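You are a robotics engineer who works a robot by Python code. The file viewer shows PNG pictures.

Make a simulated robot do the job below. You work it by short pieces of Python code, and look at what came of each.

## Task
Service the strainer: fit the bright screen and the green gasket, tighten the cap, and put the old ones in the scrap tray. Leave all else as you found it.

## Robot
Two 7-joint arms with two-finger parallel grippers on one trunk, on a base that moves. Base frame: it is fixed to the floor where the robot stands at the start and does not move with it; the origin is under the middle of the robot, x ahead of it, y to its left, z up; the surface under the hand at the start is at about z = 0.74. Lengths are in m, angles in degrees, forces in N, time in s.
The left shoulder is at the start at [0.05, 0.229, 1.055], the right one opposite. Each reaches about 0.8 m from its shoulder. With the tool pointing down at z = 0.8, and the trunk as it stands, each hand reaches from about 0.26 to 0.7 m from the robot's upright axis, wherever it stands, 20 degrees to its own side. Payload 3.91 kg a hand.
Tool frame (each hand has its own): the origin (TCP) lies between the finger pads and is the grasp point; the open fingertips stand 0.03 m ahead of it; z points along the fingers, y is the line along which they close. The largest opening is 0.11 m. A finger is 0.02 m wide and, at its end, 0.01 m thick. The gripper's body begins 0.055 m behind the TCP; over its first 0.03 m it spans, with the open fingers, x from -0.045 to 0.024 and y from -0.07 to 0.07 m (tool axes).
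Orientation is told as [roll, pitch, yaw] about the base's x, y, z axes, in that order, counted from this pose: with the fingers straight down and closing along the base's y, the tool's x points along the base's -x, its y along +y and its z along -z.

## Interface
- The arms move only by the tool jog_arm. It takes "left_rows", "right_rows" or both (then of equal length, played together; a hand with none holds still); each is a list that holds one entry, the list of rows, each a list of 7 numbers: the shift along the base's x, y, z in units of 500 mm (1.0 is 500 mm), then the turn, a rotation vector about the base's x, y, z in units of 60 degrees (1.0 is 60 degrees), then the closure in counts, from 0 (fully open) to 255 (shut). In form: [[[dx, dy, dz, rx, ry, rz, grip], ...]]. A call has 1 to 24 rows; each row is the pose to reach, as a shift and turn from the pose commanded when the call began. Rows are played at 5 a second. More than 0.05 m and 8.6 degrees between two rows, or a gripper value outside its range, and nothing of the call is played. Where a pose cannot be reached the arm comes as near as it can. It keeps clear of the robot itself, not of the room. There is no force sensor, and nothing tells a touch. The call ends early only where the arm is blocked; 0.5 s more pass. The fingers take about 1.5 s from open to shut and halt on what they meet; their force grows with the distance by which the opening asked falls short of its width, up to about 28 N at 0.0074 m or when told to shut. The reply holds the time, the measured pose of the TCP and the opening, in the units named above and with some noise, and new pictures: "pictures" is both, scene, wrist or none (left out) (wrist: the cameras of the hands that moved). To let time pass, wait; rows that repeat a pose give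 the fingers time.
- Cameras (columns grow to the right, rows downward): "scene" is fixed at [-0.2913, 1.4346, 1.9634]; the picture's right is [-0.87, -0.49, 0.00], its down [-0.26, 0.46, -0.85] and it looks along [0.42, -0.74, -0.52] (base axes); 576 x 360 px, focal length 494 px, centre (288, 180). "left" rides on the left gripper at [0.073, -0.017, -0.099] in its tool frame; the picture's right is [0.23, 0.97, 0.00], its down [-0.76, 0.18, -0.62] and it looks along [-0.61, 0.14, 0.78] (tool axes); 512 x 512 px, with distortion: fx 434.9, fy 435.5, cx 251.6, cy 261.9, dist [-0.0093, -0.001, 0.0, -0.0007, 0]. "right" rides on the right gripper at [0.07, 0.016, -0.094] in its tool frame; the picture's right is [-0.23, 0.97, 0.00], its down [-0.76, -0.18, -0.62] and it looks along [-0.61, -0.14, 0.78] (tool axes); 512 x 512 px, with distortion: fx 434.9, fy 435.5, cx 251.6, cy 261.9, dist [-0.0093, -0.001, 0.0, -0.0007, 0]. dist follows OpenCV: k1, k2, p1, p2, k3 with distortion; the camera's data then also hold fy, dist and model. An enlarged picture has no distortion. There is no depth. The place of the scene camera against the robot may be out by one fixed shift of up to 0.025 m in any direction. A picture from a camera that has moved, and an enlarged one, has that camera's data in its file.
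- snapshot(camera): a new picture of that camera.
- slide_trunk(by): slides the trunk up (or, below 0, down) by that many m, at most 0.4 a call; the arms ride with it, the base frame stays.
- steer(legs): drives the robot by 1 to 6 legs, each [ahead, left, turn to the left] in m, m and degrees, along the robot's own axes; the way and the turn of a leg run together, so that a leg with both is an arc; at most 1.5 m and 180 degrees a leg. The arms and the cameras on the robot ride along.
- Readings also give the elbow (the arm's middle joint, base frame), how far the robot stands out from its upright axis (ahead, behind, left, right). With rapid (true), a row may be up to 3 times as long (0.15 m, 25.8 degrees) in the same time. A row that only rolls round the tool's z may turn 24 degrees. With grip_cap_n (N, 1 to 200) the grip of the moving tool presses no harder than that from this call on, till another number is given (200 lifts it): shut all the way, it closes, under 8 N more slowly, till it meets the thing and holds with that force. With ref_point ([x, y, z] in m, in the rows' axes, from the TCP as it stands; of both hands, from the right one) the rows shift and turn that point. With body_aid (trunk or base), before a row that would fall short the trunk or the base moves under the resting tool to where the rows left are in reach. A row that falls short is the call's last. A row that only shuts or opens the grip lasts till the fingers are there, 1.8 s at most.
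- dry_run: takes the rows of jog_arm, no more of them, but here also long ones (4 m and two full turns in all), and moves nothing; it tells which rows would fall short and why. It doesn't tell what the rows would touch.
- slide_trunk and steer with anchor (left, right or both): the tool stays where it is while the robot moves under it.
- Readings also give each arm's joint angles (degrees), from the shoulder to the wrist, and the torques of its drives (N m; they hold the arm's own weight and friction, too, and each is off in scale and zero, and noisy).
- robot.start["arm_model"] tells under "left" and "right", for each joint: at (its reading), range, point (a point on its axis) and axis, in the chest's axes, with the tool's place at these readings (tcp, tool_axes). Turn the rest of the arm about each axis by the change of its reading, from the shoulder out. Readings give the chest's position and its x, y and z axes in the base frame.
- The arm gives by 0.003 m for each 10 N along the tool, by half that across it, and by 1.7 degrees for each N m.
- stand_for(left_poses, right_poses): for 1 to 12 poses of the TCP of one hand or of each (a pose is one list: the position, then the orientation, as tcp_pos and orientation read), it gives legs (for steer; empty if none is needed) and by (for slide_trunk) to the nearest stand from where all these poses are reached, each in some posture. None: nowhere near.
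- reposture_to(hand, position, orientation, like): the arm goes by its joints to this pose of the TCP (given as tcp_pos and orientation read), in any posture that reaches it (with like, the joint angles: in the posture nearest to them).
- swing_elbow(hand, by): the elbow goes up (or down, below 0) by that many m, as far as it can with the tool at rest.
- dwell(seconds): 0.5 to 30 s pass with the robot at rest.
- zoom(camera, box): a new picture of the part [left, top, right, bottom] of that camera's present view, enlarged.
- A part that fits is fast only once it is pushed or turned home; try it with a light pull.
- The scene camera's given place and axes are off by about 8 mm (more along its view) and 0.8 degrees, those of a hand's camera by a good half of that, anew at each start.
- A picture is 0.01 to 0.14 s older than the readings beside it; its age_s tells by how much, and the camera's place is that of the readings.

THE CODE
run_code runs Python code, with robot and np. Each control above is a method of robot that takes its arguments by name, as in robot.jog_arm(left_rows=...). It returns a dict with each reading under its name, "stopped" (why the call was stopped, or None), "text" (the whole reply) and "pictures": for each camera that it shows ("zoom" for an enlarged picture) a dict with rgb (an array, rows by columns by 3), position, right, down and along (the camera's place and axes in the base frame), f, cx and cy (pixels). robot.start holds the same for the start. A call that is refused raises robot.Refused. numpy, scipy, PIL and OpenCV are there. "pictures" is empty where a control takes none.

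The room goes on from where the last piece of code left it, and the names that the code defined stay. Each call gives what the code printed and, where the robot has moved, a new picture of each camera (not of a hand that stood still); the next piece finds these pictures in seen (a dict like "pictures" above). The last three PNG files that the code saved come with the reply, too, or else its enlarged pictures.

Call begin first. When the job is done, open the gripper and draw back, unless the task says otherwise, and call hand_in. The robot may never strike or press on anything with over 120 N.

Request:
begin()

```text
The code runs in /workdir/runs/start0.
time: 0.0
left_tcp_pos: [0.5149, 0.2701, 0.9412]
left_orientation: [0.0, 0.0, 0.1]
left_width: 0.1096
left_joint angles: [91.0, 46.7, -77.7, 86.4, -90.2, 103.1, -140.3]
left_joint torques: [12.53, -0.68, 6.35, -0.25, 0.15, -0.01, -0.22]
left_elbow: [0.2756, 0.4405, 1.0628]
right_tcp_pos: [0.4048, -0.0976, 0.9777]
right_orientation: [-0.1, 0.0, 0.1]
right_width: 0.1098
right_joint angles: [84.9, 28.0, -62.7, 107.0, -87.0, 115.1, -101.4]
right_joint torques: [14.41, -0.34, 5.35, -0.24, 0.01, -0.06, 0.02]
right_elbow: [0.3304, -0.3577, 1.0418]
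trunk travel left (down, up): [-0.275, 0.228]
robot x, y, heading: [0.0008, 0.0027, -0.1]
stands out: [0.562, 0.295, 0.509, 0.426]
chest position: [-0.0005, 0.0006, 1.0553]
chest axes: [[1.0, 0.0, 0.0], [0.0, 1.0, 0.0], [0.0, 0.0, 1.0]]
at 0 s; pictures: scene, right, left
```

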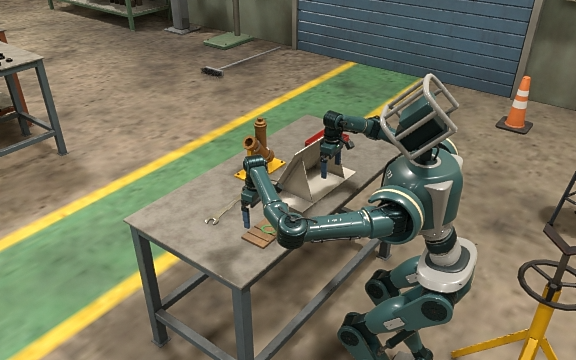

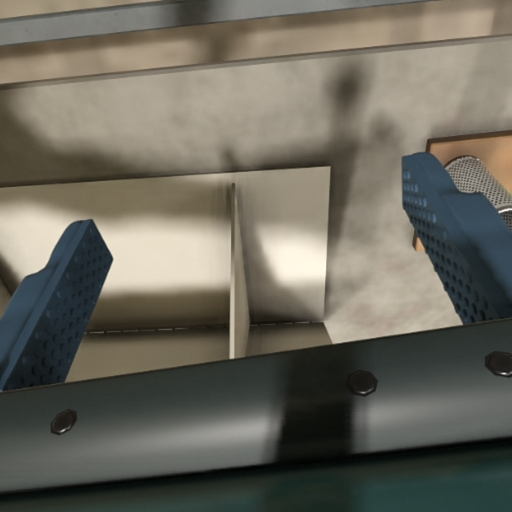

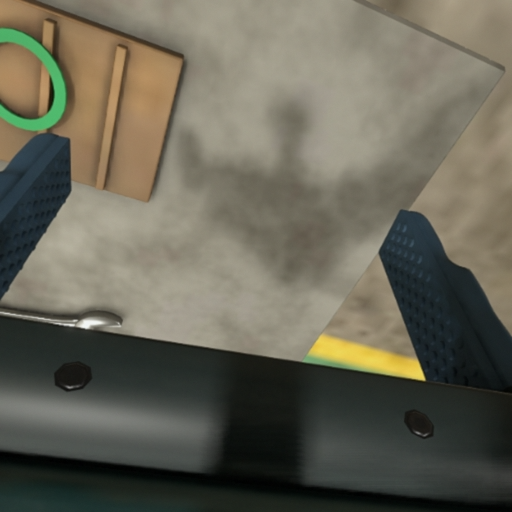

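```python
print(robot.start.keys())
print(robot.start['arm_model'])
from PIL import Image
def save(p,name):
    Image.fromarray(p['rgb'].astype(np.uint8)).save(name)
r=robot.zoom(camera='scene',box=[190,100,370,260])
print(r['text'])
r1=robot.zoom(camera='scene',box=[220,105,310,195])
r2=robot.zoom(camera='scene',box=[195,180,295,260])
```

```text
dict_keys(['stopped', 'text', 'time', 'left_tcp_pos', 'left_orientation', 'left_width', 'left_joint angles', 'left_joint torques', 'left_elbow', 'right_tcp_pos', 'right_orientation', 'right_width', 'right_joint angles', 'right_joint torques', 'right_elbow', 'trunk travel left (down, up)', 'robot x, y, heading', 'stands out', 'chest position', 'chest axes', 'pictures', 'arm_model'])
{'left': {'at': [90.99, 46.75, -77.66, 86.35, -90.15, 103.08, -140.27], 'range': [[-66.0, 170.0], [-23.0, 147.0], [-147.0, 147.0], [2.0, 144.0], [-164.0, 164.0], [-115.0, 115.0], [-172.0, 172.0]], 'point': [[0.05, 0.1646, 0.0], [0.05, 0.229, 0.0], [0.1137, 0.2967, 0.0011], [0.2765, 0.4414, 0.0082], [0.3613, 0.3971, 0.0299], [0.5143, 0.2703, 0.0761], [0.5143, 0.2703, 0.0211]], 'axis': [[0.0, -1.0, 0.0], [-0.0174, 0.0, 0.9998], [-0.6851, -0.7283, -0.0119], [0.1726, -0.1464, -0.974], [-0.7498, 0.6217, -0.2263], [0.6382, 0.7698, 0.0001], [0.0, -0.0001, 1.0]], 'slides': [False, False, False, False, False, False, False], 'tcp': [0.5143, 0.2703, -0.1139], 'tool_axes': [[-1.0, -0.0012, 0.0], [-0.0012, 1.0, 0.0001], [0.0, 0.0001, -1.0]]}, 'right': {'at': [84.86, 28.01, -62.7, 107.01, -87.01, 115.1, -101.43], 'range': [[-66.0, 170.0], [-23.0, 147.0], [-147.0, 147.0], [2.0, 144.0], [-164.0, 164.0], [-115.0, 115.0], [-172.0, 172.0]], 'point': [[0.05, -0.1646, 0.0], [0.05, -0.229, 0.0], [0.1318, -0.2727, -0.0073], [0.3317, -0.3589, -0.0161], [0.3684, -0.2781, 0.0256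], [0.4051, -0.097, 0.1121], [0.4051, -0.097, 0.0571]], 'axis': [[0.0, -1.0, 0.0], [-0.0895, 0.0, -0.996], [0.8793, -0.4696, -0.079], [-0.135, -0.405, 0.9043], [0.1795, 0.8876, 0.4243], [-0.9802, 0.1982, 0.0], [0.0, 0.0, -1.0]], 'slides': [False, False, False, False, False, False, False], 'tcp': [0.4051, -0.097, -0.0779], 'tool_axes': [[-1.0, 0.0, 0.0], [0.0, 1.0, 0.0], [0.0, 0.0, -1.0]]}}
2.25 times; it has an f, cx and cy of its own
at 0 s; pictures: 002_zoom.png, 003_zoom.png, 004_zoom.png
```

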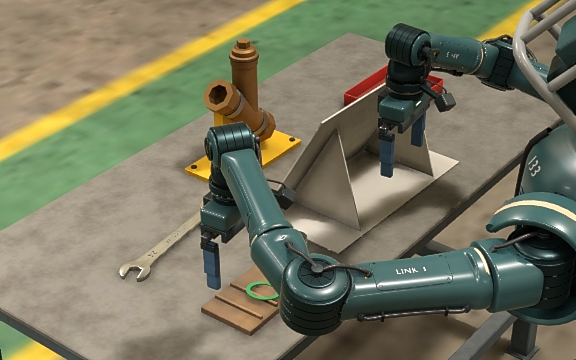

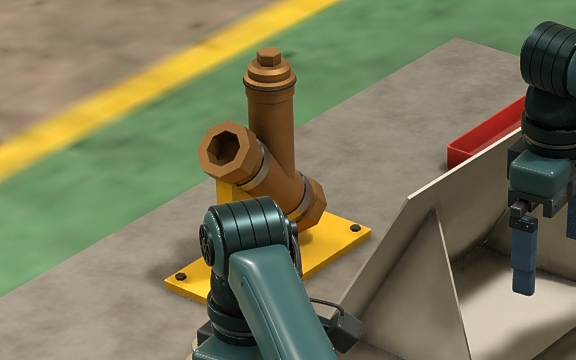

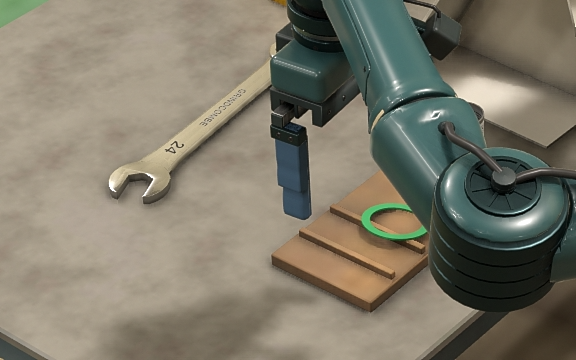

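```python
import cv2
from scipy.spatial.transform import Rotation as Rot
np.set_printoptions(precision=4,suppress=True)
P0=robot.start['pictures']
for k,v in P0.items():
    print(k,{a:b for a,b in v.items() if a!='rgb'})
def ray(p,u,v):
    fx=p['f']; fy=p.get('fy',fx)
    x=(u-p['cx'])/fx; y=(v-p['cy'])/fy
    if p.get('dist') is not None:
        K=np.array([[fx,0,p['cx']],[0,fy,p['cy']],[0,0,1.]])
        q=cv2.undistortPoints(np.array([[[u,v]]],float),K,np.array(p['dist'],float))[0,0]
        x,y=q
    d=np.array(p['right'])*x+np.array(p['down'])*y+np.array(p['along'])
    return np.array(p['position'],float),d/np.linalg.norm(d)
def onz(p,u,v,z):
    o,d=ray(p,u,v); return o+d*(z-o[2])/d[2]
def tri(*obs):
    A=np.zeros((3,3));b=np.zeros(3);rs=[]
    for p,u,v in obs:
        o,d=ray(p,u,v);M=np.eye(3)-np.outer(d,d);A+=M;b+=M@o;rs.append((o,M))
    X=np.linalg.solve(A,b)
    return X,[round(float(np.linalg.norm(M@(X-o))),4) for o,M in rs]
def proj(p,X):
    X=np.atleast_2d(np.array(X,float))-np.array(p['position'])
    c=np.stack([X@np.array(p['right']),X@np.array(p['down']),X@np.array(p['along'])],1)
    fx=p['f']; fy=p.get('fy',fx)
    K=np.array([[fx,0,p['cx']],[0,fy,p['cy']],[0,0,1.]])
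    d=np.array(p['dist'],float) if p.get('dist') is not None else np.zeros(5)
    return cv2.projectPoints(c.reshape(-1,1,3),np.zeros(3),np.zeros(3),K,d)[0].reshape(-1,2)
z0=r['pictures']['zoom'];z1=r1['pictures']['zoom'];z2=r2['pictures']['zoom']
S=P0['scene']
print('table corners',[onz(S,*q,0.74) for q in [(124,219),(243,290),(307,115)]])
print('base plate',[onz(z1,*q,0.75) for q in [(165,281),(371,231)]])
print('wrench',onz(z2,130,190,0.745),onz(z2,272,50,0.745))
print('board',[onz(z2,*q,0.755) for q in [(272,256),(370,305),(380,173)]],onz(z2,395,221,0.765))
print('tray',onz(z0,345,104,0.74),onz(z0,443,87,0.74))
print('shield',[onz(z0,*q,0.74) for q in [(459,161),(338,256),(285,205)]])
for z in [0.9,0.95,1.0,1.05]: print(z,onz(z1,269,52,z))
```

```text
scene {'position': array([-0.2913,  1.4346,  1.9634]), 'right': array([-0.8692, -0.4944,  0.    ]), 'down': array([-0.2591,  0.4556, -0.8516]), 'along': array([ 0.421 , -0.7403, -0.5242]), 'f': 494.5, 'cx': 288.0, 'cy': 180.0, 'age_s': 0.11}
right {'position': array([ 0.3346, -0.0799,  1.0722]), 'right': array([0.2271, 0.9738, 0.0004]), 'down': array([ 0.762 , -0.178 ,  0.6227]), 'along': array([ 0.6065, -0.1411, -0.7825]), 'f': 434.9, 'cx': 251.6, 'cy': 261.9, 'fy': 435.5, 'dist': array([-0.0093, -0.001 ,  0.    , -0.0007,  0.    ]), 'model': 'radial', 'age_s': 0.03}
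left {'position': array([0.4405, 0.2526, 1.0395]), 'right': array([-0.2274,  0.9738,  0.0001]), 'down': array([0.7613, 0.1777, 0.6235]), 'along': array([ 0.6073,  0.142 , -0.7817]), 'f': 434.9, 'cx': 251.6, 'cy': 261.9, 'fy': 435.5, 'dist': array([-0.0093, -0.001 ,  0.    , -0.0007,  0.    ]), 'model': 'radial', 'age_s': 0.026}
table corners [array([1.1337, 0.3166, 0.74  ]), array([0.4672, 0.4164, 0.74  ]), array([ 0.96  , -0.9964,  0.74  ])]
base plate [array([ 0.9267, -0.1901,  0.75  ]), array([ 0.7736, -0.4154,  0.75  ])]
wrench [0.8031 0.1623 0.745 ] [ 0.8232 -0.0982  0.745 ]
board [array([0.6274, 0.1889, 0.755 ]), array([0.5176, 0.2032, 0.755 ]), array([0.6103, 0.038 , 0.755 ])] [0.5533 0.1042 0.765 ]
tray [ 0.7804 -0.636   0.74  ] [ 0.6151 -0.8318  0.74  ]
shield [array([ 0.443 , -0.5243,  0.74  ]), array([ 0.5034, -0.0851,  0.74  ]), array([ 0.6805, -0.1882,  0.74  ])]
0.9 [ 0.9882 -0.5261  0.9   ]
0.95 [ 0.928  -0.4339  0.95  ]
1.0 [ 0.8678 -0.3417  1.    ]
1.05 [ 0.8077 -0.2495  1.05  ]
at 0 s; pictures: none, as the robot has not moved
```

```python
R0=np.diag([-1.,1,-1])
def o2R(o): return Rot.from_euler('xyz',o,degrees=True).as_matrix()@R0
def R2o(R): return Rot.from_matrix(R@R0.T).as_euler('xyz',degrees=True)
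st=dict(robot.start)
grip={'left':0,'right':0}
def upd(r):
    global st
    for k,v in r.items():
        if k not in('pictures',): st[k]=v
    if r.get('stopped'): print('STOPPED:',r['stopped'])
    return r
def pose(h): return np.array(st[h+'_tcp_pos'],float),o2R(st[h+'_orientation'])
def show(h=None):
    for k in ([h] if h else ['left','right']):
        print(k,np.array(st[k+'_tcp_pos']),st[k+'_orientation'],'w',st[k+'_width'],'q',st[k+'_joint angles'],'el',st[k+'_elbow'])
def mkrows(dp,rv,g,step=0.03,astep=6,n=None):
    n=n or max(1,int(np.ceil(max(np.linalg.norm(dp)/step,np.degrees(np.linalg.norm(rv))/astep))))
    return [[*(dp*i/n/0.5),*(np.degrees(rv)*i/n/60),g] for i in range(1,n+1)]
def fl(rows): return [[[float(x) for x in r[:6]]+[int(r[6])] for r in rows]]
def rel(h,dp=(0,0,0),rv=(0,0,0),g=None,step=0.03,astep=6,pictures=None,**kw):
    # rv: rotation vector in degrees, base axes
    if g is not None: grip[h]=g
    dp=np.array(dp,float); rv=np.radians(np.array(rv,float))
    n=max(1,int(np.ceil(max(np.linalg.norm(dp)/step,np.degrees(np.linalg.norm(rv))/astep))))
    k=int(np.ceil(n/24)); 
    for j in range(k):
        rows=mkrows(dp/k,rv/k,grip[h],n=int(np.ceil(n/k)))
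        a={h+'_rows':fl(rows)}
        if pictures and j==k-1: a['pictures']=pictures
        r=upd(robot.jog_arm(**a,**kw))
        if r.get('stopped'): break
    return r
def go(h,p=None,o=None,R=None,g=None,**kw):
    p0,Rc=pose(h)
    if o is not None: R=o2R(o)
    rv=np.degrees(Rot.from_matrix(R@Rc.T).as_rotvec()) if R is not None else np.zeros(3)
    dp=np.array(p,float)-p0 if p is not None else np.zeros(3)
    return rel(h,dp,rv,g,**kw)
def dry(h,p,o=None,R=None):
    p0,Rc=pose(h)
    if o is not None: R=o2R(o)
    rv=Rot.from_matrix(R@Rc.T).as_rotvec() if R is not None else np.zeros(3)
    dp=np.array(p,float)-p0
    n=min(24,max(1,int(np.ceil(max(np.linalg.norm(dp)/0.04,np.degrees(np.linalg.norm(rv))/8)))))
    r=robot.dry_run(**{h+'_rows':fl(mkrows(dp,rv,grip[h],n=n))})
    return r['text']
def snap(c):
    r=robot.snapshot(camera=c); return r['pictures'][c]
def zm(c,box):
    return robot.zoom(camera=c,box=[int(b) for b in box])['pictures']['zoom']
r=upd(robot.slide_trunk(by=0.2))
print(r['text'])
```

```text
time: 3.1
left_tcp_pos: [0.5152, 0.271, 1.1418]
left_orientation: [0.0, 0.0, 0.1]
left_width: 0.1096
left_joint angles: [91.8, 46.8, -78.6, 86.3, -89.6, 102.8, -140.3]
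left_joint torques: [12.99, -1.25, 6.54, -0.81, 0.22, 0.1, -0.18]
left_elbow: [0.2759, 0.4395, 1.2647]
right_tcp_pos: [0.4055, -0.0966, 1.177]
right_orientation: [-0.1, 0.0, 0.1]
right_width: 0.1098
right_joint angles: [85.3, 28.1, -62.9, 106.9, -86.6, 115.0, -101.4]
right_joint torques: [15.05, -0.47, 5.77, -0.41, 0.11, -0.02, 0.03]
right_elbow: [0.3343, -0.3587, 1.2384]
trunk travel left (down, up): [-0.475, 0.028]
robot x, y, heading: [0.0008, 0.0027, -0.1]
stands out: [0.562, 0.295, 0.509, 0.427]
chest position: [-0.0002, -0.0002, 1.2523]
chest axes: [[1.0, 0.0, -0.0002], [0.0, 1.0, 0.0], [0.0002, 0.0, 1.0]]
at 3 s; pictures: scene, right, left
```

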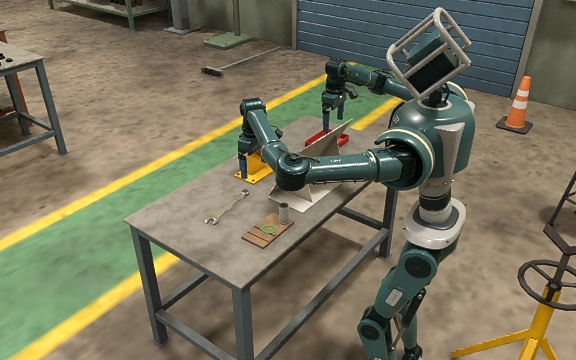

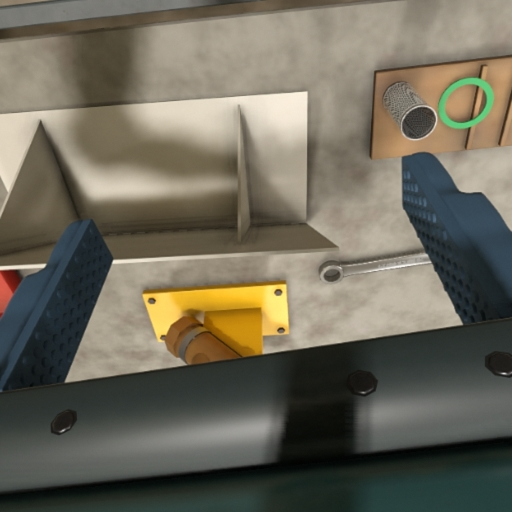

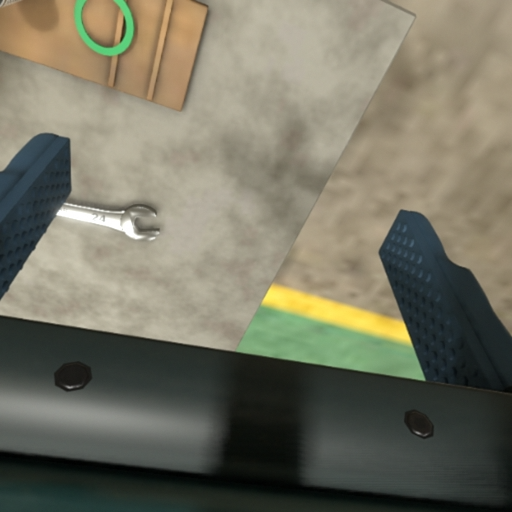

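```python
A_r=seen['right'];A_l=seen['left'];A_s=seen['scene']
a=zm('scene',[195,105,375,255])
b=zm('right',[360,40,512,192])
r=go('right',[0.50,-0.2,1.25],o=[0,-25,0])
show()
```

```text
left [0.5134 0.2695 1.1398] [0.0, 0.0, 0.1] w 0.1096 q [91.0, 46.6, -77.2, 86.2, -90.2, 103.5, -140.3] el [0.2779, 0.4426, 1.2622]
right [ 0.498  -0.1984  1.2496] [0.0, -24.9, 0.1] w 0.1098 q [105.1, 46.1, -77.7, 104.1, -95.2, 96.6, -123.1] el [0.2696, -0.4375, 1.3167]
at 5 s; pictures: scene, right, 007_zoom.png, 008_zoom.png
```

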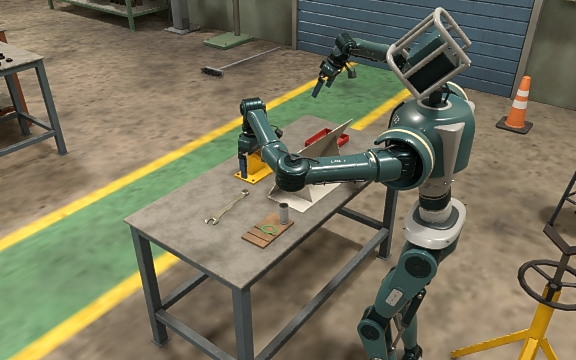

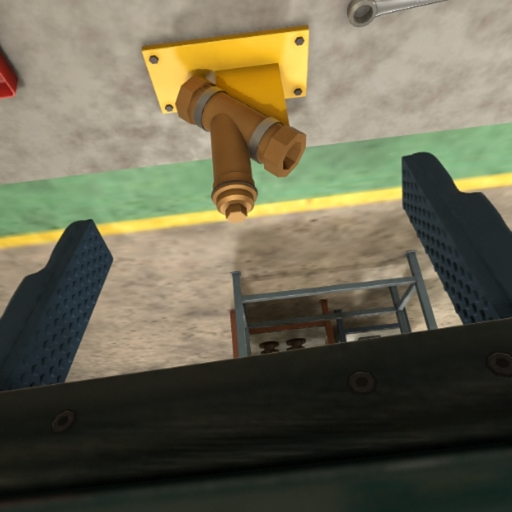

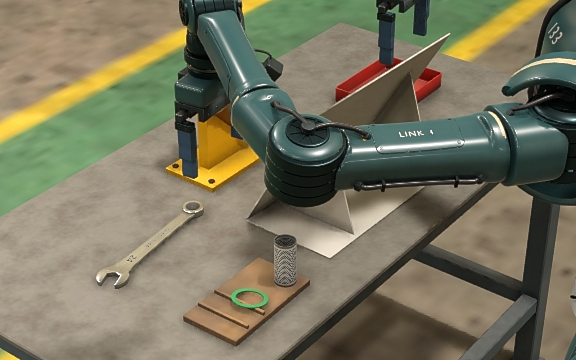

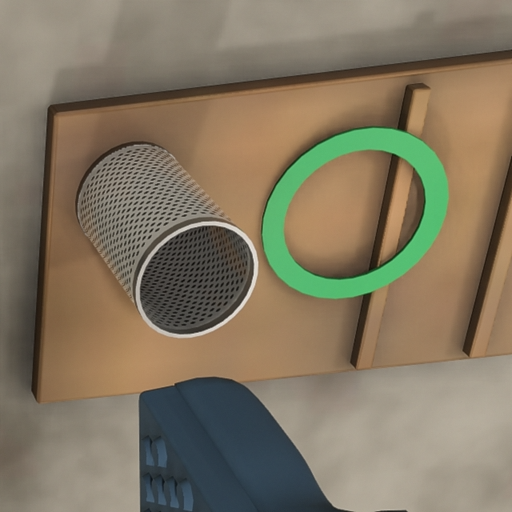

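```python
B_r=seen['right']
zb=zm('right',[170,60,320,230])
zb2=zm('right',[192,150,278,236])
print(tri((B_r,236,216),(z1,269,52)))
print([onz(B_r,*q,0.75) for q in [(143,47),(309,28),(306,96),(162,113)]])
print([onz(A_r,*q,0.75) for q in [(143,290),(287,283),(289,335)]])
print(tri((B_r,154,60),(A_r,152,300)),tri((B_r,299,41),(A_r,278,292)),tri((B_r,298,92),(A_r,281,331)))
print(tri((B_r,363,12),(A_r,331,272)))
r=go('right',[0.66,-0.2,1.25],o=[0,-5,0])
show()
```

```text
(array([ 0.8119, -0.261 ,  1.0377]), [0.0068, 0.0068])
[array([ 0.7699, -0.3622,  0.75  ]), array([ 0.8048, -0.131 ,  0.75  ]), array([ 0.9244, -0.1468,  0.75  ]), array([ 0.8901, -0.383 ,  0.75  ])]
[array([ 0.7545, -0.357 ,  0.75  ]), array([ 0.7928, -0.1286,  0.75  ]), array([ 0.9135, -0.1468,  0.75  ])]
(array([ 0.8164, -0.3697,  0.7113]), [0.0044, 0.0044]) (array([ 0.8358, -0.1476,  0.7251]), [0.004, 0.004]) (array([ 0.9256, -0.1599,  0.7309]), [0.0038, 0.0038])
(array([ 0.8129, -0.054 ,  0.726 ]), [0.0053, 0.0053])
left [0.5134 0.2691 1.1401] [0.0, 0.0, 0.1] w 0.1096 q [91.1, 46.6, -77.2, 86.2, -90.2, 103.6, -140.3] el [0.2779, 0.4426, 1.2622]
right [ 0.6519 -0.2036  1.2479] [0.2, -6.2, -0.4] w 0.1098 q [107.7, 2.0, -90.5, 8.8, -87.9, 101.3, -172.6] el [0.3451, -0.2196, 1.3458]
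at 7 s; pictures: scene, right, 011_zoom.png, 012_zoom.png
```

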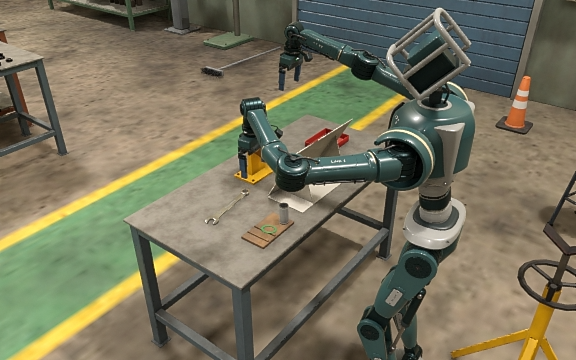

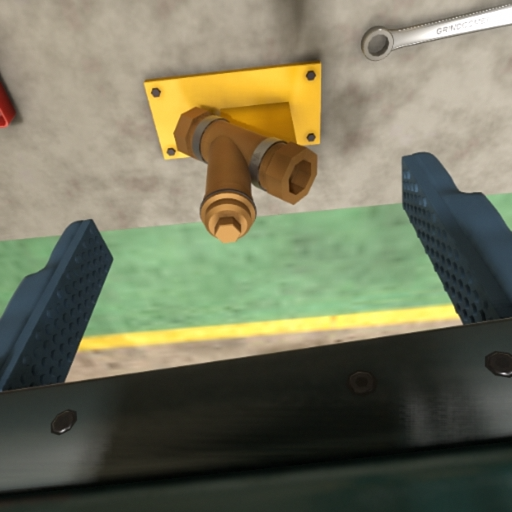

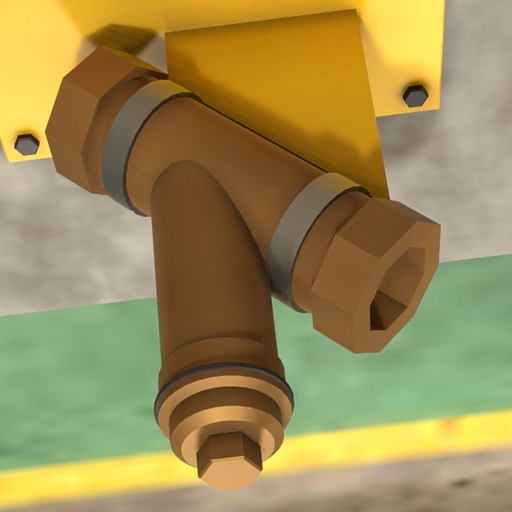

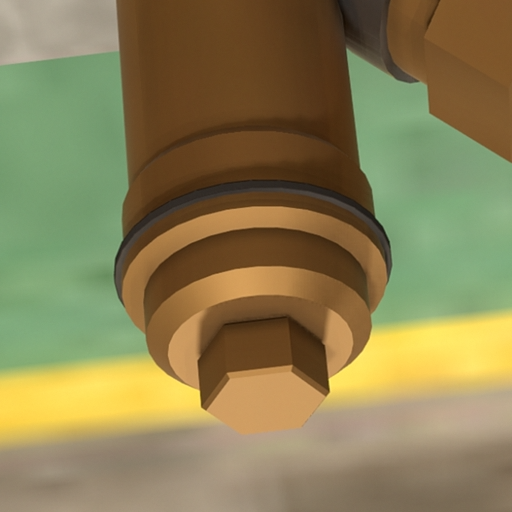

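```python
C_r=seen['right']
print('cap top',tri((B_r,236,217),(C_r,228,232)))
for a_,b_ in [((154,60),(156,92)),((299,41),(311,75)),((298,92),(311,137)),((169,107),(171,152)),((363,12),(377,43))]:
    print(tri((B_r,*a_),(C_r,*b_)))
print('far edge',onz(C_r,0,240,0.74),onz(C_r,512,195,0.74))
print('front edge',onz(A_r,0,37,0.74),onz(A_r,380,3,0.74))
print('left edge',onz(A_l,415,15,0.74),onz(A_l,240,350,0.74))
print('floor pts',[onz(S,*q,0) for q in [(63,154),(162,343),(385,257),(212,73),(228,42),(513,127),(500,355)]])
c=zm('scene',[300,180,576,360])
```

```text
cap top (array([ 0.8351, -0.2648,  1.0154]), [0.0007, 0.0007])
(array([ 0.7827, -0.3509,  0.765 ]), [0.0003, 0.0003])
(array([ 0.8125, -0.1478,  0.7612]), [0.0001, 0.0001])
(array([ 0.899 , -0.16  ,  0.7644]), [0.0007, 0.0007])
(array([ 0.8754, -0.3655,  0.7571]), [0.0004, 0.0004])
(array([ 0.7941, -0.0599,  0.7594]), [0.0016, 0.0016])
far edge [ 0.9739 -0.7297  0.74  ] [1.1057 0.1596 0.74  ]
front edge [ 0.3731 -0.3742  0.74  ] [0.436 0.037 0.74 ]
left edge [0.4788 0.43   0.74  ] [1.0241 0.3672 0.74  ]
floor pts [array([ 3.1083, -0.774 , -0.    ]), array([1.0675, 0.3024, 0.    ]), array([ 0.3369, -0.8562, -0.    ]), array([ 3.2358, -2.9718, -0.    ]), array([ 3.8115, -4.0981,  0.    ]), array([-0.0497, -3.1645,  0.    ]), array([-0.3944, -0.4466,  0.    ])]
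at 7 s; pictures: 015_zoom.png
```

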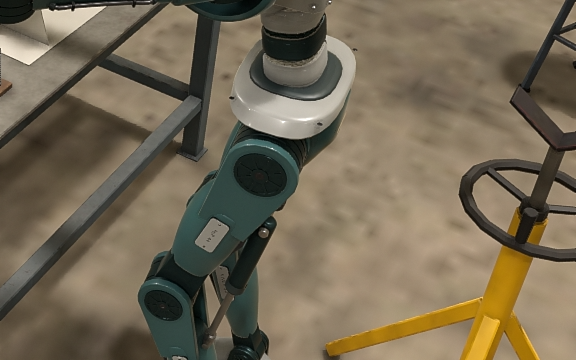

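```python
print('shield top near corner',tri((A_r,338,246),(z0,321,124)))
print('shield foot',onz(A_r,307,92,0.745),onz(A_r,307,222,0.745))
print('screen top',tri((b,196,279),(a,286,240)))
cal={'left':[],'right':[]}
def grab(h):
    r=robot.snapshot(camera=h); upd(r) if h+'_tcp_pos' in r else None
    p=r['pictures'][h]; p=dict(p); p['tcp']=np.array(st[h+'_tcp_pos']); p['ori']=np.array(st[h+'_orientation']); p['hand']=h
    return p
r=go('right',[0.45,-0.3,1.2],o=[0,0,0])
r=robot.snapshot(camera='left'); print(r['text'],r.keys())
r=upd(robot.slide_trunk(by=-0.06))
for p,o in [([0.52,0.12,1.05],[0,0,0]),([0.50,0.12,0.98],[0,10,0]),([0.52,0.22,1.0],[0,5,-45]),([0.58,0.2,1.0],[0,0,-80]),([0.52,0.05,1.05],[0,0,40])]:
    print(p,o,dry('left',p,o))
```

```text
shield top near corner (array([ 0.5276, -0.0621,  1.0262]), [0.0025, 0.0025])
shield foot [ 0.5083 -0.0528  0.745 ] [ 0.6891 -0.0803  0.745 ]
screen top (array([0.5213, 0.0416, 0.8569]), [0.0031, 0.0031])
taken dict_keys(['stopped', 'text', 'taken', 'pictures'])
[0.52, 0.12, 1.05] [0, 0, 0] every row is in reach
[0.5, 0.12, 0.98] [0, 10, 0] every row is in reach
[0.52, 0.22, 1.0] [0, 5, -45] left hand would fall short: row 6 (row 6: joint 7 at its end (1 is at the shoulder); short by 0.017 m and 8.0 degrees; another posture of the arm reaches the last pose; with body_aid the robot looks for a place from which the rows are in reach)
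[0.58, 0.2, 1.0] [0, 0, -80] left hand would fall short: row 5, 6, 7, 8, 9, 10, 11 (row 5: joint 7 at its end (1 is at the shoulder); short by 0.007 m and 4.0 degrees; another posture of the arm reaches the last pose; with body_aid the robot looks for a place from which the rows are in reach)
[0.52, 0.05, 1.05] [0, 0, 40] every row is in reach
at 10 s; pictures: scene, right, left
```

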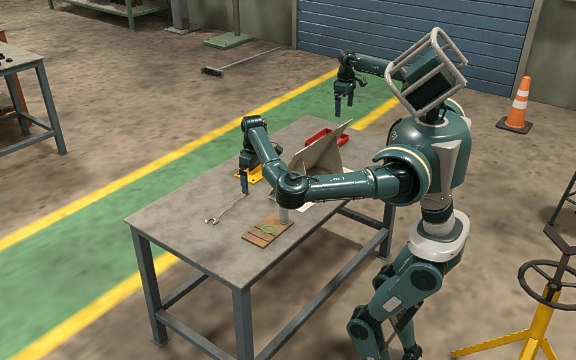

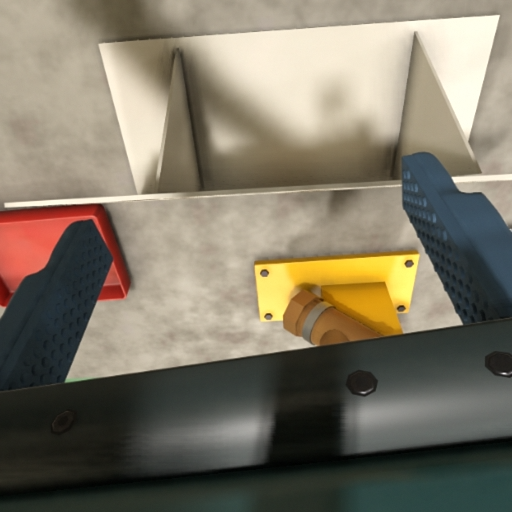

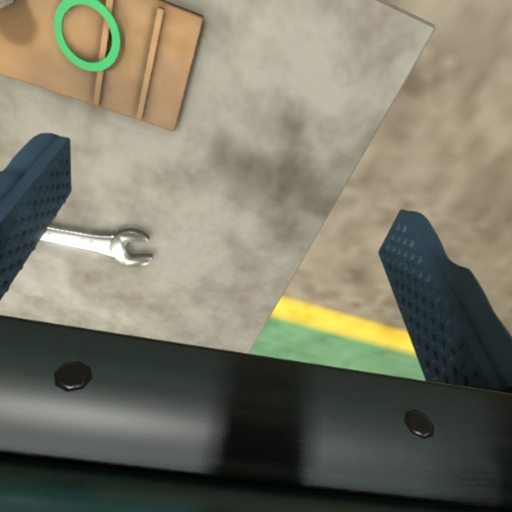

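```python
def camtool(p,tcp,ori):
    R=o2R(ori); C=np.stack([p['right'],p['down'],p['along']],1)
    return R.T@(np.array(p['position'])-np.array(tcp)), R.T@C
CT={h:camtool(P0[h],robot.start[h+'_tcp_pos'],robot.start[h+'_orientation']) for h in ['left','right']}
print(CT)
def viewpose(h,X,o,dist,uv=(250,150)):
    t,C=CT[h]; R=o2R(o)
    d=np.array([(uv[0]-251.6)/434.9,(uv[1]-261.9)/435.5,1]); d/=np.linalg.norm(d)
    cam=np.array(X)-R@C@d*dist
    return cam-R@t
def grab(h):
    p=dict(robot.snapshot(camera=h)['pictures'][h]); p['tcp']=np.array(st[h+'_tcp_pos']); p['ori']=np.array(st[h+'_orientation']); p['hand']=h
    return p
def sheet(ps,name,cols=3,s=1.0):
    ims=[cv2.resize(np.ascontiguousarray(p['rgb'] if isinstance(p,dict) else p).astype(np.uint8),None,fx=s,fy=s,interpolation=cv2.INTER_AREA) for p in ps]
    H=max(i.shape[0] for i in ims);W=max(i.shape[1] for i in ims)
    rows=int(np.ceil(len(ims)/cols)); out=np.zeros((H*rows,W*cols,3),np.uint8)
    for k,i in enumerate(ims): out[k//cols*H:k//cols*H+i.shape[0],k%cols*W:k%cols*W+i.shape[1]]=i
    Image.fromarray(out).save(name)
X=[0.54,0.11,0.755]
plan=[([0,0,0],0.36,(200,110)),([0,15,0],0.30,(220,170)),([0,0,-25],0.33,(200,100)),([0,5,35],0.33,(200,100)),([0,-10,0],0.33,(150,60)),([-20,0,0],0.33,(250,120)),([0,0,70],0.36,(200,60)),([0,20,20],0.36,(240,240))]
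for o,d,uv in plan:
    p=viewpose('left',X,o,d,uv); print(o,p,dry('left',p,o))
```

```text
{'left': (array([ 0.0744, -0.0174, -0.0983]), array([[ 0.2257, -0.7616, -0.6075],
       [ 0.9742,  0.1764,  0.1409],
       [-0.0001, -0.6235,  0.7817]])), 'right': (array([ 0.0702,  0.0177, -0.0945]), array([[-0.2288, -0.7617, -0.6063],
       [ 0.9734, -0.1804, -0.1408],
       [-0.0021, -0.6224,  0.7827]]))}
[0, 0, 0] [0.4899 0.1396 0.9942] every row is in reach
[0, 15, 0] [0.5247 0.1177 0.9342] every row is in reach
[0, 0, -25] [0.5222 0.1511 0.9683] every row is in reach
[0, 5, 35] [0.5108 0.1259 0.9704] every row is in reach
[0, -10, 0] [0.4873 0.1767 0.9643] every row is in reach
[-20, 0, 0] [0.5014 0.1748 0.9556] every row is in reach
[0, 0, 70] [0.5007 0.1063 1.0044] every row is in reach
[0, 20, 20] [0.4926 0.0706 0.9825] every row is in reach
at 10 s; pictures: scene
```

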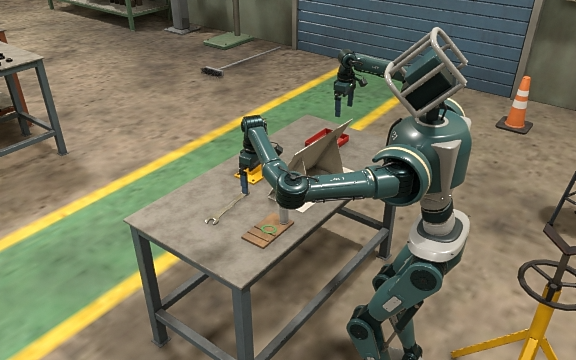

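```python
plan[-1]=([0,20,20],0.36,(200,240))
for o,d,uv in plan:
    p=viewpose('left',X,o,d,uv)
    go('left',p,o); robot.dwell(seconds=0.5)
    q=grab('left'); cal['left'].append(q)
    t,C=camtool(q,q['tcp'],q['ori']); print(q['tcp'],q['ori'],t,C[:,2])
sheet(cal['left'],'s.png',cols=4,s=0.8)
```

```text
[0.4898 0.1388 0.9942] [0.1 0.  0.1] [ 0.0748 -0.0171 -0.1   ] [-0.607   0.1397  0.7822]
[0.522  0.1188 0.9331] [-0.2 15.2 -0.1] [ 0.0744 -0.0173 -0.0978] [-0.6075  0.1414  0.7816]
[0.5237 0.1522 0.9682] [  0.4  -0.1 -25.3] [ 0.0725 -0.0191 -0.0978] [-0.6086  0.1411  0.7809]
[0.5116 0.1242 0.9705] [-0.4  4.8 35.5] [ 0.0743 -0.0164 -0.0983] [-0.6065  0.1389  0.7829]
[0.4856 0.1773 0.9629] [  0.1 -10.1  -0.1] [ 0.0725 -0.0179 -0.1001] [-0.6072  0.1421  0.7817]
[0.5042 0.1726 0.9572] [-20.    0.2  -0.3] [ 0.0752 -0.0166 -0.0992] [-0.606   0.1433  0.7825]
[0.4987 0.1089 1.0041] [ 0.2  0.  70.1] [ 0.0761 -0.0168 -0.0983] [-0.6085  0.139   0.7813]
[0.4761 0.0978 0.9816] [-0.5 19.9 19.8] [ 0.0741 -0.0181 -0.0987] [-0.6062  0.1445  0.7821]
at 29 s; pictures: scene, left, s.png
```

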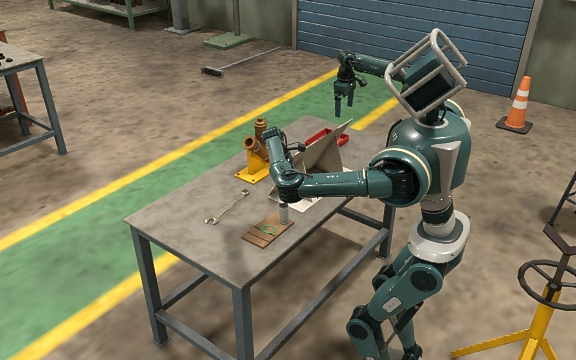

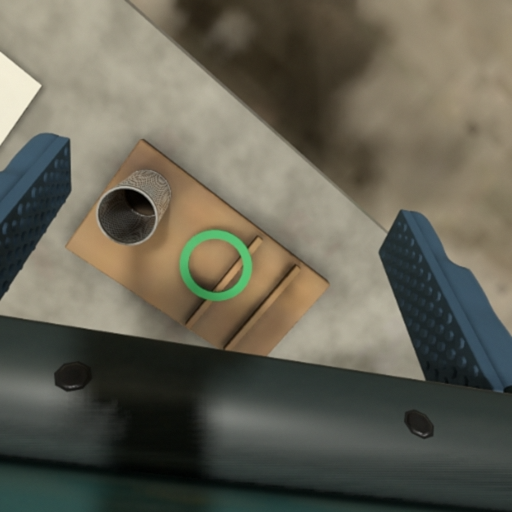

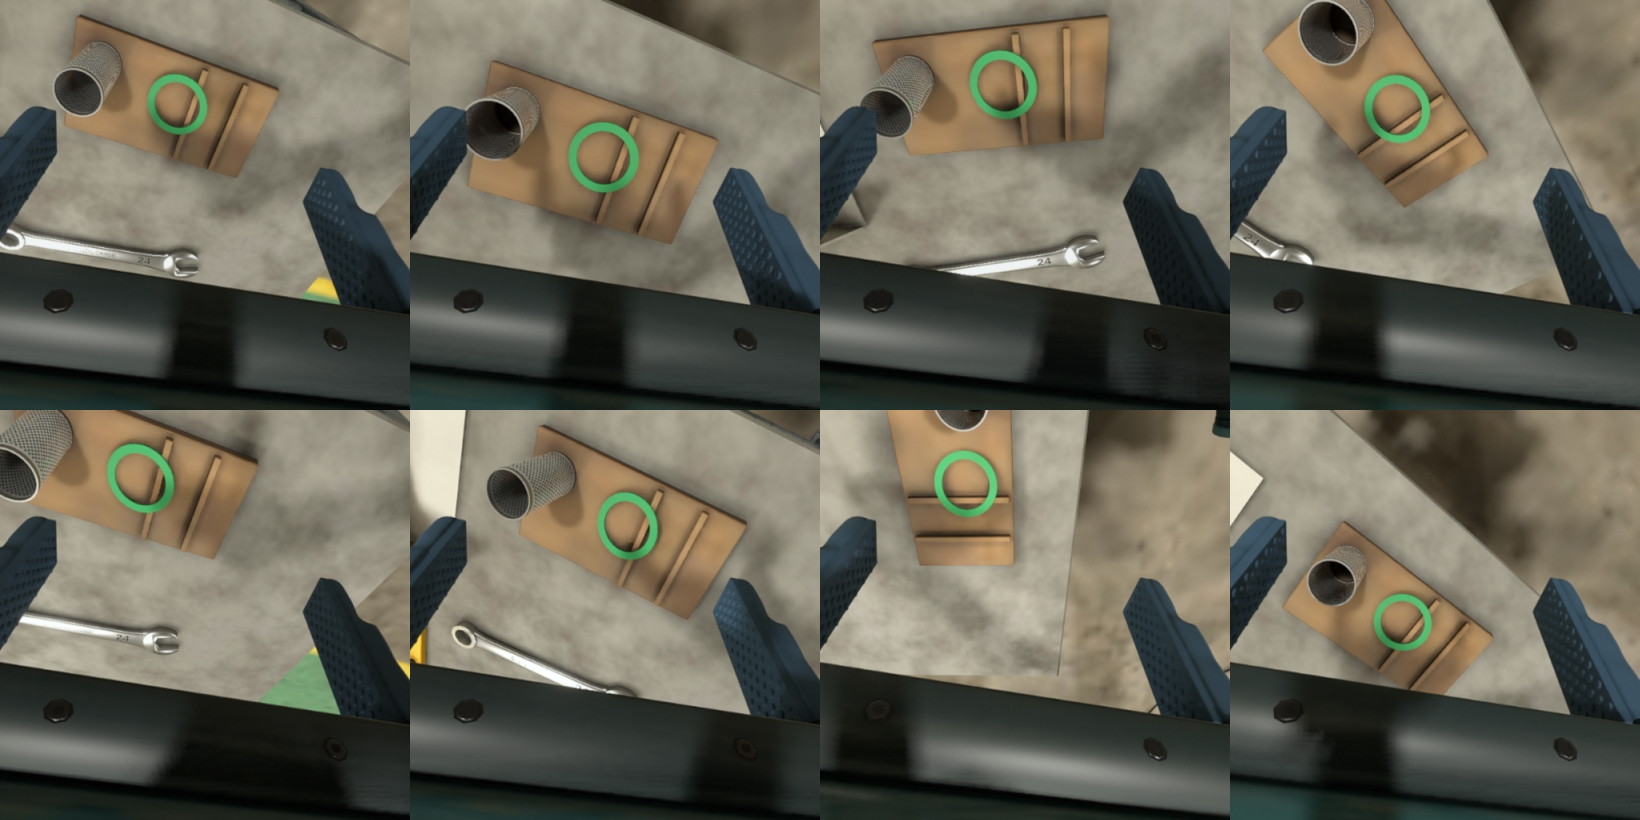

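```python
for i in range(5):
    r=robot.dwell(seconds=0.5)
    p=snap('left')
    print(r['left_tcp_pos'],r['left_orientation'],p['position'],p['along'],p['right'],r['chest position'],r['robot x, y, heading'])
print(repr(p['position']),p['position'].tolist())
```

```text
[0.4763, 0.0975, 0.9819] [-0.4, 19.9, 20.0] [0.448  0.0694 1.0999] [ 0.2389  0.2325 -0.9428] [-0.5372  0.8404  0.0712] [0.0003, -0.0001, 1.1928] [0.0008, 0.0027, -0.1]
[0.4763, 0.0976, 0.9818] [-0.4, 19.9, 20.0] [0.448  0.0694 1.0998] [ 0.2388  0.2326 -0.9428] [-0.5373  0.8404  0.0713] [0.0003, -0.0001, 1.1928] [0.0008, 0.0027, -0.1]
[0.4763, 0.0976, 0.9818] [-0.4, 19.9, 20.0] [0.4481 0.0694 1.0998] [ 0.2388  0.2326 -0.9428] [-0.5374  0.8404  0.0713] [0.0003, -0.0001, 1.1928] [0.0008, 0.0027, -0.1]
[0.4763, 0.0976, 0.9818] [-0.4, 19.9, 20.0] [0.448  0.0694 1.0998] [ 0.2388  0.2326 -0.9428] [-0.5373  0.8404  0.0713] [0.0003, -0.0001, 1.1928] [0.0008, 0.0027, -0.1]
[0.4763, 0.0976, 0.9818] [-0.4, 19.9, 20.0] [0.448  0.0694 1.0998] [ 0.2388  0.2326 -0.9428] [-0.5373  0.8404  0.0713] [0.0003, -0.0001, 1.1928] [0.0008, 0.0027, -0.1]
array([0.448 , 0.0694, 1.0998]) [0.448, 0.0694, 1.0998]
at 32 s; pictures: scene
```

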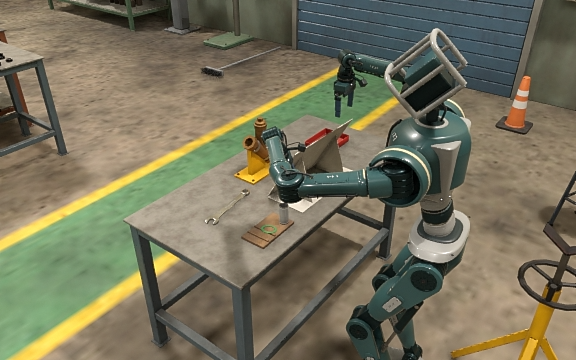

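```python
from scipy.optimize import least_squares
from scipy import ndimage as ndi
COR={'left':np.zeros(6),'right':np.zeros(6)}
def corr(p,h=None,c=None):
    # corrected picture dict; correction in camera axes (uses the picture's own axes)
    h=h or p['hand']; c=COR[h] if c is None else c
    C=np.stack([p['right'],p['down'],p['along']],1)
    U,_,Vt=np.linalg.svd(C); C=U@Vt
    q=dict(p); C2=C@Rot.from_rotvec(c[3:]).as_matrix()
    q['position']=np.array(p['position'])+C@c[:3]; q['right'],q['down'],q['along']=C2.T
    return q
def ortho(p,x0,x1,y0,y1,z,res=0.0005):
    xs=np.arange(x1,x0,-res); ys=np.arange(y1,y0,-res)
    XX,YY=np.meshgrid(xs,ys,indexing='ij')
    Pt=np.stack([XX.ravel(),YY.ravel(),np.full(XX.size,z)],1)
    uv=fproj(p,Pt).reshape(*XX.shape,2).astype(np.float32)
    return cv2.remap(np.ascontiguousarray(p['rgb']).astype(np.uint8),uv[...,0],uv[...,1],cv2.INTER_CUBIC),uv
def fproj(p,X):
    X=np.atleast_2d(X)-np.array(p['position'])
    z=X@np.array(p['along']); z=np.where(z<1e-3,1e-3,z); x=X@np.array(p['right'])/z; y=X@np.array(p['down'])/z
    if p.get('dist') is not None:
        k1,k2,p1,p2,k3=p['dist']; r2=np.minimum(x*x+y*y,3); f=1+k1*r2+k2*r2*r2
        x,y=x*f+2*p1*x*y+p2*(r2+2*x*x), y*f+p1*(r2+2*y*y)+2*p2*x*y
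    return np.stack([p['f']*x+p['cx'],p.get('fy',p['f'])*y+p['cy']],1)
def rays(p,uv):
    uv=np.atleast_2d(np.array(uv,float)); fx=p['f']; fy=p.get('fy',fx)
    if p.get('dist') is not None:
        K=np.array([[fx,0,p['cx']],[0,fy,p['cy']],[0,0,1.]])
        q=cv2.undistortPoints(uv.reshape(-1,1,2),K,np.array(p['dist'],float)).reshape(-1,2)
    else: q=(uv-[p['cx'],p['cy']])/[fx,fy]
    d=q[:,:1]*np.array(p['right'])+q[:,1:]*np.array(p['down'])+np.array(p['along'])
    return np.array(p['position'],float),d/np.linalg.norm(d,axis=1,keepdims=True)
os_=[ortho(p,0.42,0.85,-0.05,0.35,0.745,0.001)[0] for p in cal['left']]
sheet(os_,'s.png',cols=4)
```

```text
at 32 s; pictures: s.png
```

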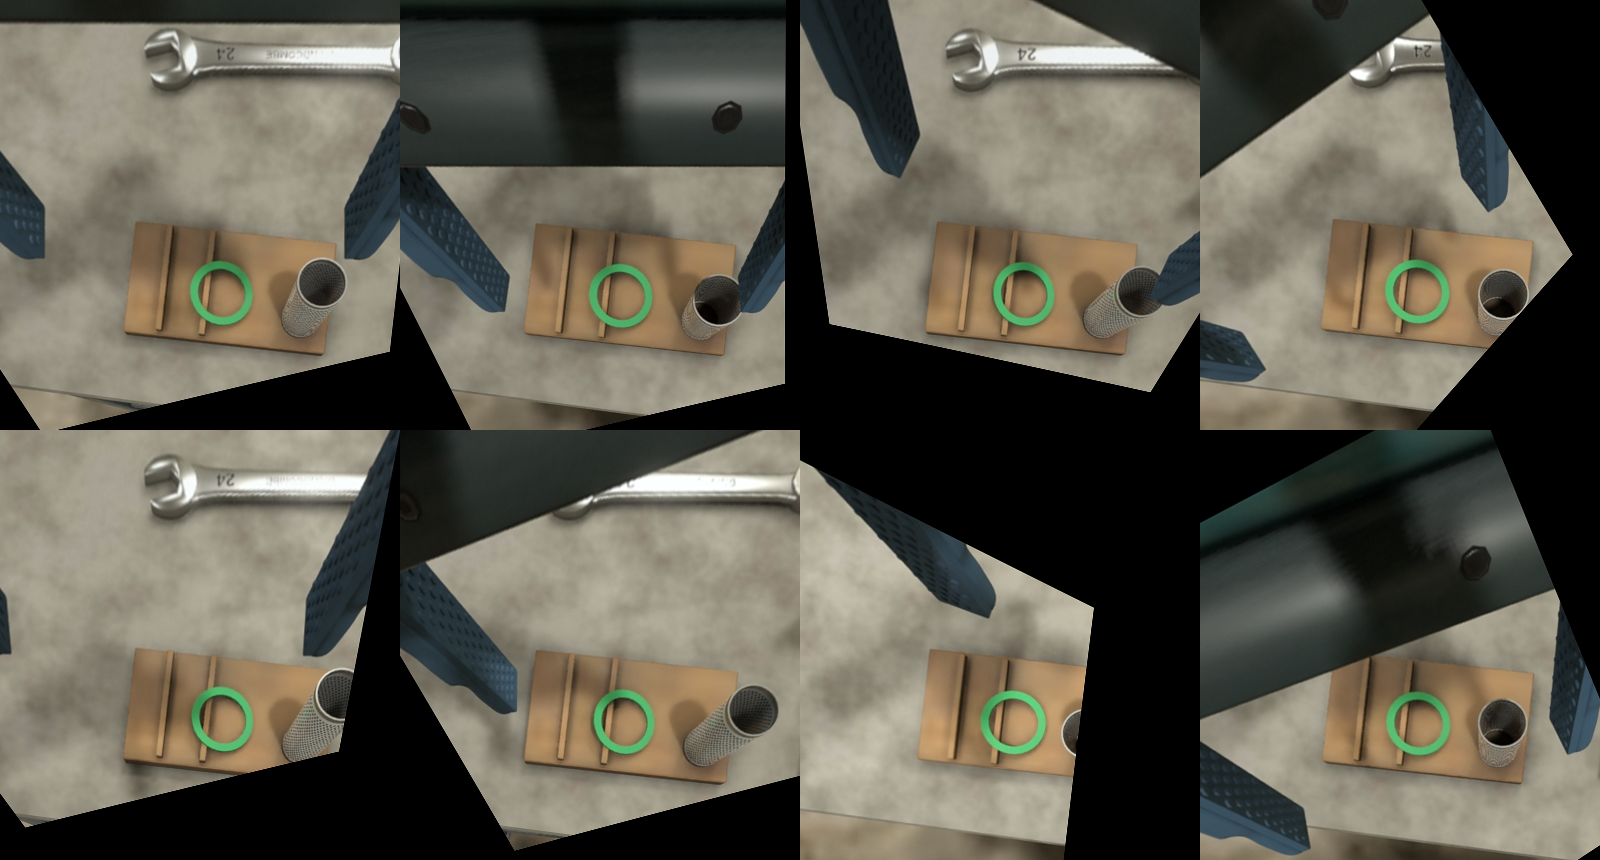

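```python
from skimage import measure
```

```text
Traceback (most recent call last):
  File "code12", line 2, in <module>
    from skimage import measure
ModuleNotFoundError: No module named 'skimage'
at 32 s; pictures: none, as the robot has not moved
```

```python
def green_edges(p,minarea=300):
    im=p['rgb'].astype(float); g=im[...,1]-0.5*(im[...,0]+im[...,2])
    m=(g>25)&(im[...,1]>90)
    lab,n=ndi.label(m); best=None
    for i in range(1,n+1):
        mm=lab==i
        if mm.sum()<minarea: continue
        hole=ndi.binary_fill_holes(mm)&~mm
        if hole.sum()>mm.sum()*0.3: best=(mm,hole)
    if best is None: return None
    mm,hole=best; cy,cx=ndi.center_of_mass(hole)
    out=[];inn=[]
    rmax=np.sqrt((mm.sum()+hole.sum())/np.pi)*1.8
    rr=np.arange(0,rmax,0.1)
    for a in np.arange(0,360,6):
        xs=cx+rr*np.cos(np.radians(a)); ys=cy+rr*np.sin(np.radians(a))
        v=ndi.map_coordinates(g,[ys,xs],order=1); ins=ndi.map_coordinates(mm.astype(float),[ys,xs],order=1)>0.5
        if not ins.any(): continue
        i0,i1=np.where(ins)[0][[0,-1]]
        top=np.median(v[i0:i1+1]); 
        if i1+40>=len(rr) or i0<40: continue
        for lst,ie,sg in((inn,i0,-1),(out,i1,1)):
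            bg=v[ie+sg*35]; th=(top+bg)/2; j=(i0+i1)//2
            while 0<j<len(rr)-1 and v[j]>th: j+=sg
            lst.append((xs[j],ys[j]))
    return np.array(out),np.array(inn)
def nvec(a,b): n=np.array([a,b,1.]); return n/np.linalg.norm(n)
def ring_r(p,uv,c,n):
    o,d=rays(p,uv); t=((c-o)@n)/(d@n); return np.linalg.norm(o+d*t[:,None]-c,axis=1)
def gasket_res(p,e,g):
    c=g[:3];n=nvec(g[3],g[4]);Ro,Ri,th=g[5:8]
    ro=np.minimum(ring_r(p,e[0],c,n),ring_r(p,e[0],c-n*th,n))-Ro
    ri=np.maximum(ring_r(p,e[1],c,n),ring_r(p,e[1],c-n*th,n))-Ri
    return np.r_[ro,ri]
def tablemask(p):
    im=p['rgb'].astype(float); s=im.sum(2)/3
    im=cv2.GaussianBlur(im,(0,0),1.0); s=im.mean(2)
    m=(s>85)&(s<205)&((im[...,0]-im[...,2])/s<0.25)&((im[...,0]-im[...,2])/s>0.03)&(np.abs(im[...,0]-im[...,1])/s<0.1)
    return m
def texmatch(ps,h,reg,z,res=0.001,half=16,srch=10,thr=0.85):
    x0,x1,y0,y1=reg; O=[]
    for p in ps:
        q=corr(p,h); im,uv=ortho(q,x0,x1,y0,y1,z,res)
        m=cv2.remap(tablemask(p).astype(np.float32),uv[...,0],uv[...,1],cv2.INTER_LINEAR)>0.99
        g=np.log(im.astype(np.float32).mean(2)+1); g=cv2.GaussianBlur(g,(0,0),1.2)-cv2.GaussianBlur(g,(0,0),4)
        O.append((g,ndi.binary_erosion(m,iterations=6),uv))
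    M=[]
    H,W=O[0][0].shape; e=half+srch
    for i in range(len(ps)):
        for j in range(i+1,len(ps)):
            for r_ in range(e,H-e-1,24):
                for c_ in range(e,W-e-1,24):
                    if not O[i][1][r_-half:r_+half+1,c_-half:c_+half+1].all() or not O[j][1][r_-half:r_+half+1,c_-half:c_+half+1].all(): continue
                    cc=cv2.matchTemplate(O[j][0][r_-e:r_+e+1,c_-e:c_+e+1],O[i][0][r_-half:r_+half+1,c_-half:c_+half+1],cv2.TM_CCOEFF_NORMED)
                    a,b=np.unravel_index(cc.argmax(),cc.shape)
                    if cc[a,b]<thr or a in(0,2*srch) or b in(0,2*srch): continue
                    da=0.5*(cc[a-1,b]-cc[a+1,b])/(cc[a-1,b]-2*cc[a,b]+cc[a+1,b]); db=0.5*(cc[a,b-1]-cc[a,b+1])/(cc[a,b-1]-2*cc[a,b]+cc[a,b+1])
                    rr_,cc_=r_+a-srch+da,c_+b-srch+db
                    uvj=[ndi.map_coordinates(O[j][2][...,k],[[rr_],[cc_]],order=1)[0] for k in(0,1)]
                    M.append((i,j,*O[i][2][r_,c_],*uvj))
    return np.array(M)
E=[green_edges(p) for p in cal['left']]
print([None if e is None else len(e[0]) for e in E])
M=texmatch(cal['left'],'left',(0.44,0.9,-0.05,0.38),0.745,thr=0.75)
print(len(M)); 
import collections; print(collections.Counter((int(m[0]),int(m[1])) for m in M))
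def onzs(p,uv,z):
    o,d=rays(p,uv); return o+d*((z-o[2])/d[:,2])[:,None]
def fromtcp(p):
    t,C=CTm[p['hand']]; R=o2R(p['ori']); q=dict(p); q['position']=p['tcp']+R@t; q['right'],q['down'],q['along']=(R@C).T; return q
CTm={'left':(np.array([0.073,-0.017,-0.099]),CT['left'][1])}
def calib(ps,h,E,M,g0,z0,free=0.0005,freer=0.001):
    n=len(ps)
    def f(x,parts=False):
        qs=[corr(corr(p,h,x[:6]),h,x[15+6*i:21+6*i]) for i,p in enumerate(ps)]
        a=[gasket_res(q,e,x[6:14])/0.0002*0.4 for q,e in zip(qs,E) if e is not None]
        b=[]
        for i in range(n):
            for j in range(i+1,n):
                m=M[(M[:,0]==i)&(M[:,1]==j)] if len(M) else []
                if len(m): b.append(((onzs(qs[i],m[:,2:4],x[14])-onzs(qs[j],m[:,4:6],x[14]))[:,:2]/0.0005*0.6).ravel())
        pr=x[15:].reshape(-1,6)/np.array([free]*3+[freer]*3)
        p0=x[:6]/np.array([0.005]*3+[0.01]*3)
        a=np.concatenate(a) if a else np.zeros(0); b=np.concatenate(b) if b else np.zeros(0)
        if parts: return a,b,pr
        return np.r_[a,b,pr.ravel(),p0,(x[13]-0.0025)/0.001]
    x0=np.r_[COR[h],g0,z0,np.zeros(6*n)]
    s=least_squares(f,x0,loss='soft_l1',x_scale=0.001)
    a,b,pr=f(s.x,True)
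    cov=np.linalg.pinv(s.jac.T@s.jac)
    print('cor',s.x[:3]*1000,np.degrees(s.x[3:6]),'sd',np.sqrt(np.diag(cov))[:3]*1000,np.degrees(np.sqrt(np.diag(cov))[3:6]))
    print('gasket',s.x[6:14],'z',s.x[14],'rms',a.std(),np.median(np.abs(b)),'pose rms',pr[:,:3].std()*free*1000,np.degrees(pr[:,3:].std()*freer),'cost',s.cost)
    return s.x
g0=[0.55,0.12,0.765,0,0,0.03,0.023,0.002]
xa=calib(cal['left'],'left',E,M,g0,0.745)
xb=calib([fromtcp(p) for p in cal['left']],'left',E,M,g0,0.745)
```

```text
[60, 60, 60, 60, 60, 60, 60, 60]
572
Counter({(0, 4): 76, (3, 4): 41, (0, 2): 40, (0, 5): 40, (2, 4): 39, (2, 5): 38, (4, 6): 38, (0, 3): 37, (0, 6): 33, (3, 6): 32, (4, 5): 30, (2, 3): 23, (3, 5): 19, (2, 6): 12, (0, 1): 11, (1, 5): 9, (1, 3): 8, (1, 4): 8, (1, 2): 7, (1, 6): 6, (3, 7): 5, (6, 7): 5, (0, 7): 4, (5, 6): 4, (4, 7): 3, (1, 7): 2, (2, 7): 1, (5, 7): 1})
cor [ 3.9824  0.0256 -2.8608] [-0.0257  0.0771 -0.0551] sd [0.7132 0.94   1.5607] [0.0737 0.1283 0.146 ]
gasket [ 0.551   0.1324  0.7592 -0.0228 -0.1692  0.0305  0.0229  0.001 ] z 0.7402433939828458 rms 0.14391873909431854 0.12922998087032678 pose rms 0.43656298359339224 0.03247190163335389 cost 52.525627371244866
cor [ 4.7977  0.0064 -3.1294] [ 0.0076  0.1272 -0.304 ] sd [0.7792 1.0335 1.721 ] [0.0748 0.1245 0.149 ]
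gasket [ 0.5509  0.1336  0.7616 -0.0219 -0.1692  0.0303  0.0228  0.001 ] z 0.7431950185398103 rms 0.1492878609691975 0.13323742484785406 pose rms 0.5705714184353985 0.07780545630889657 cost 64.6913841805149
at 32 s; pictures: none, as the robot has not moved
```

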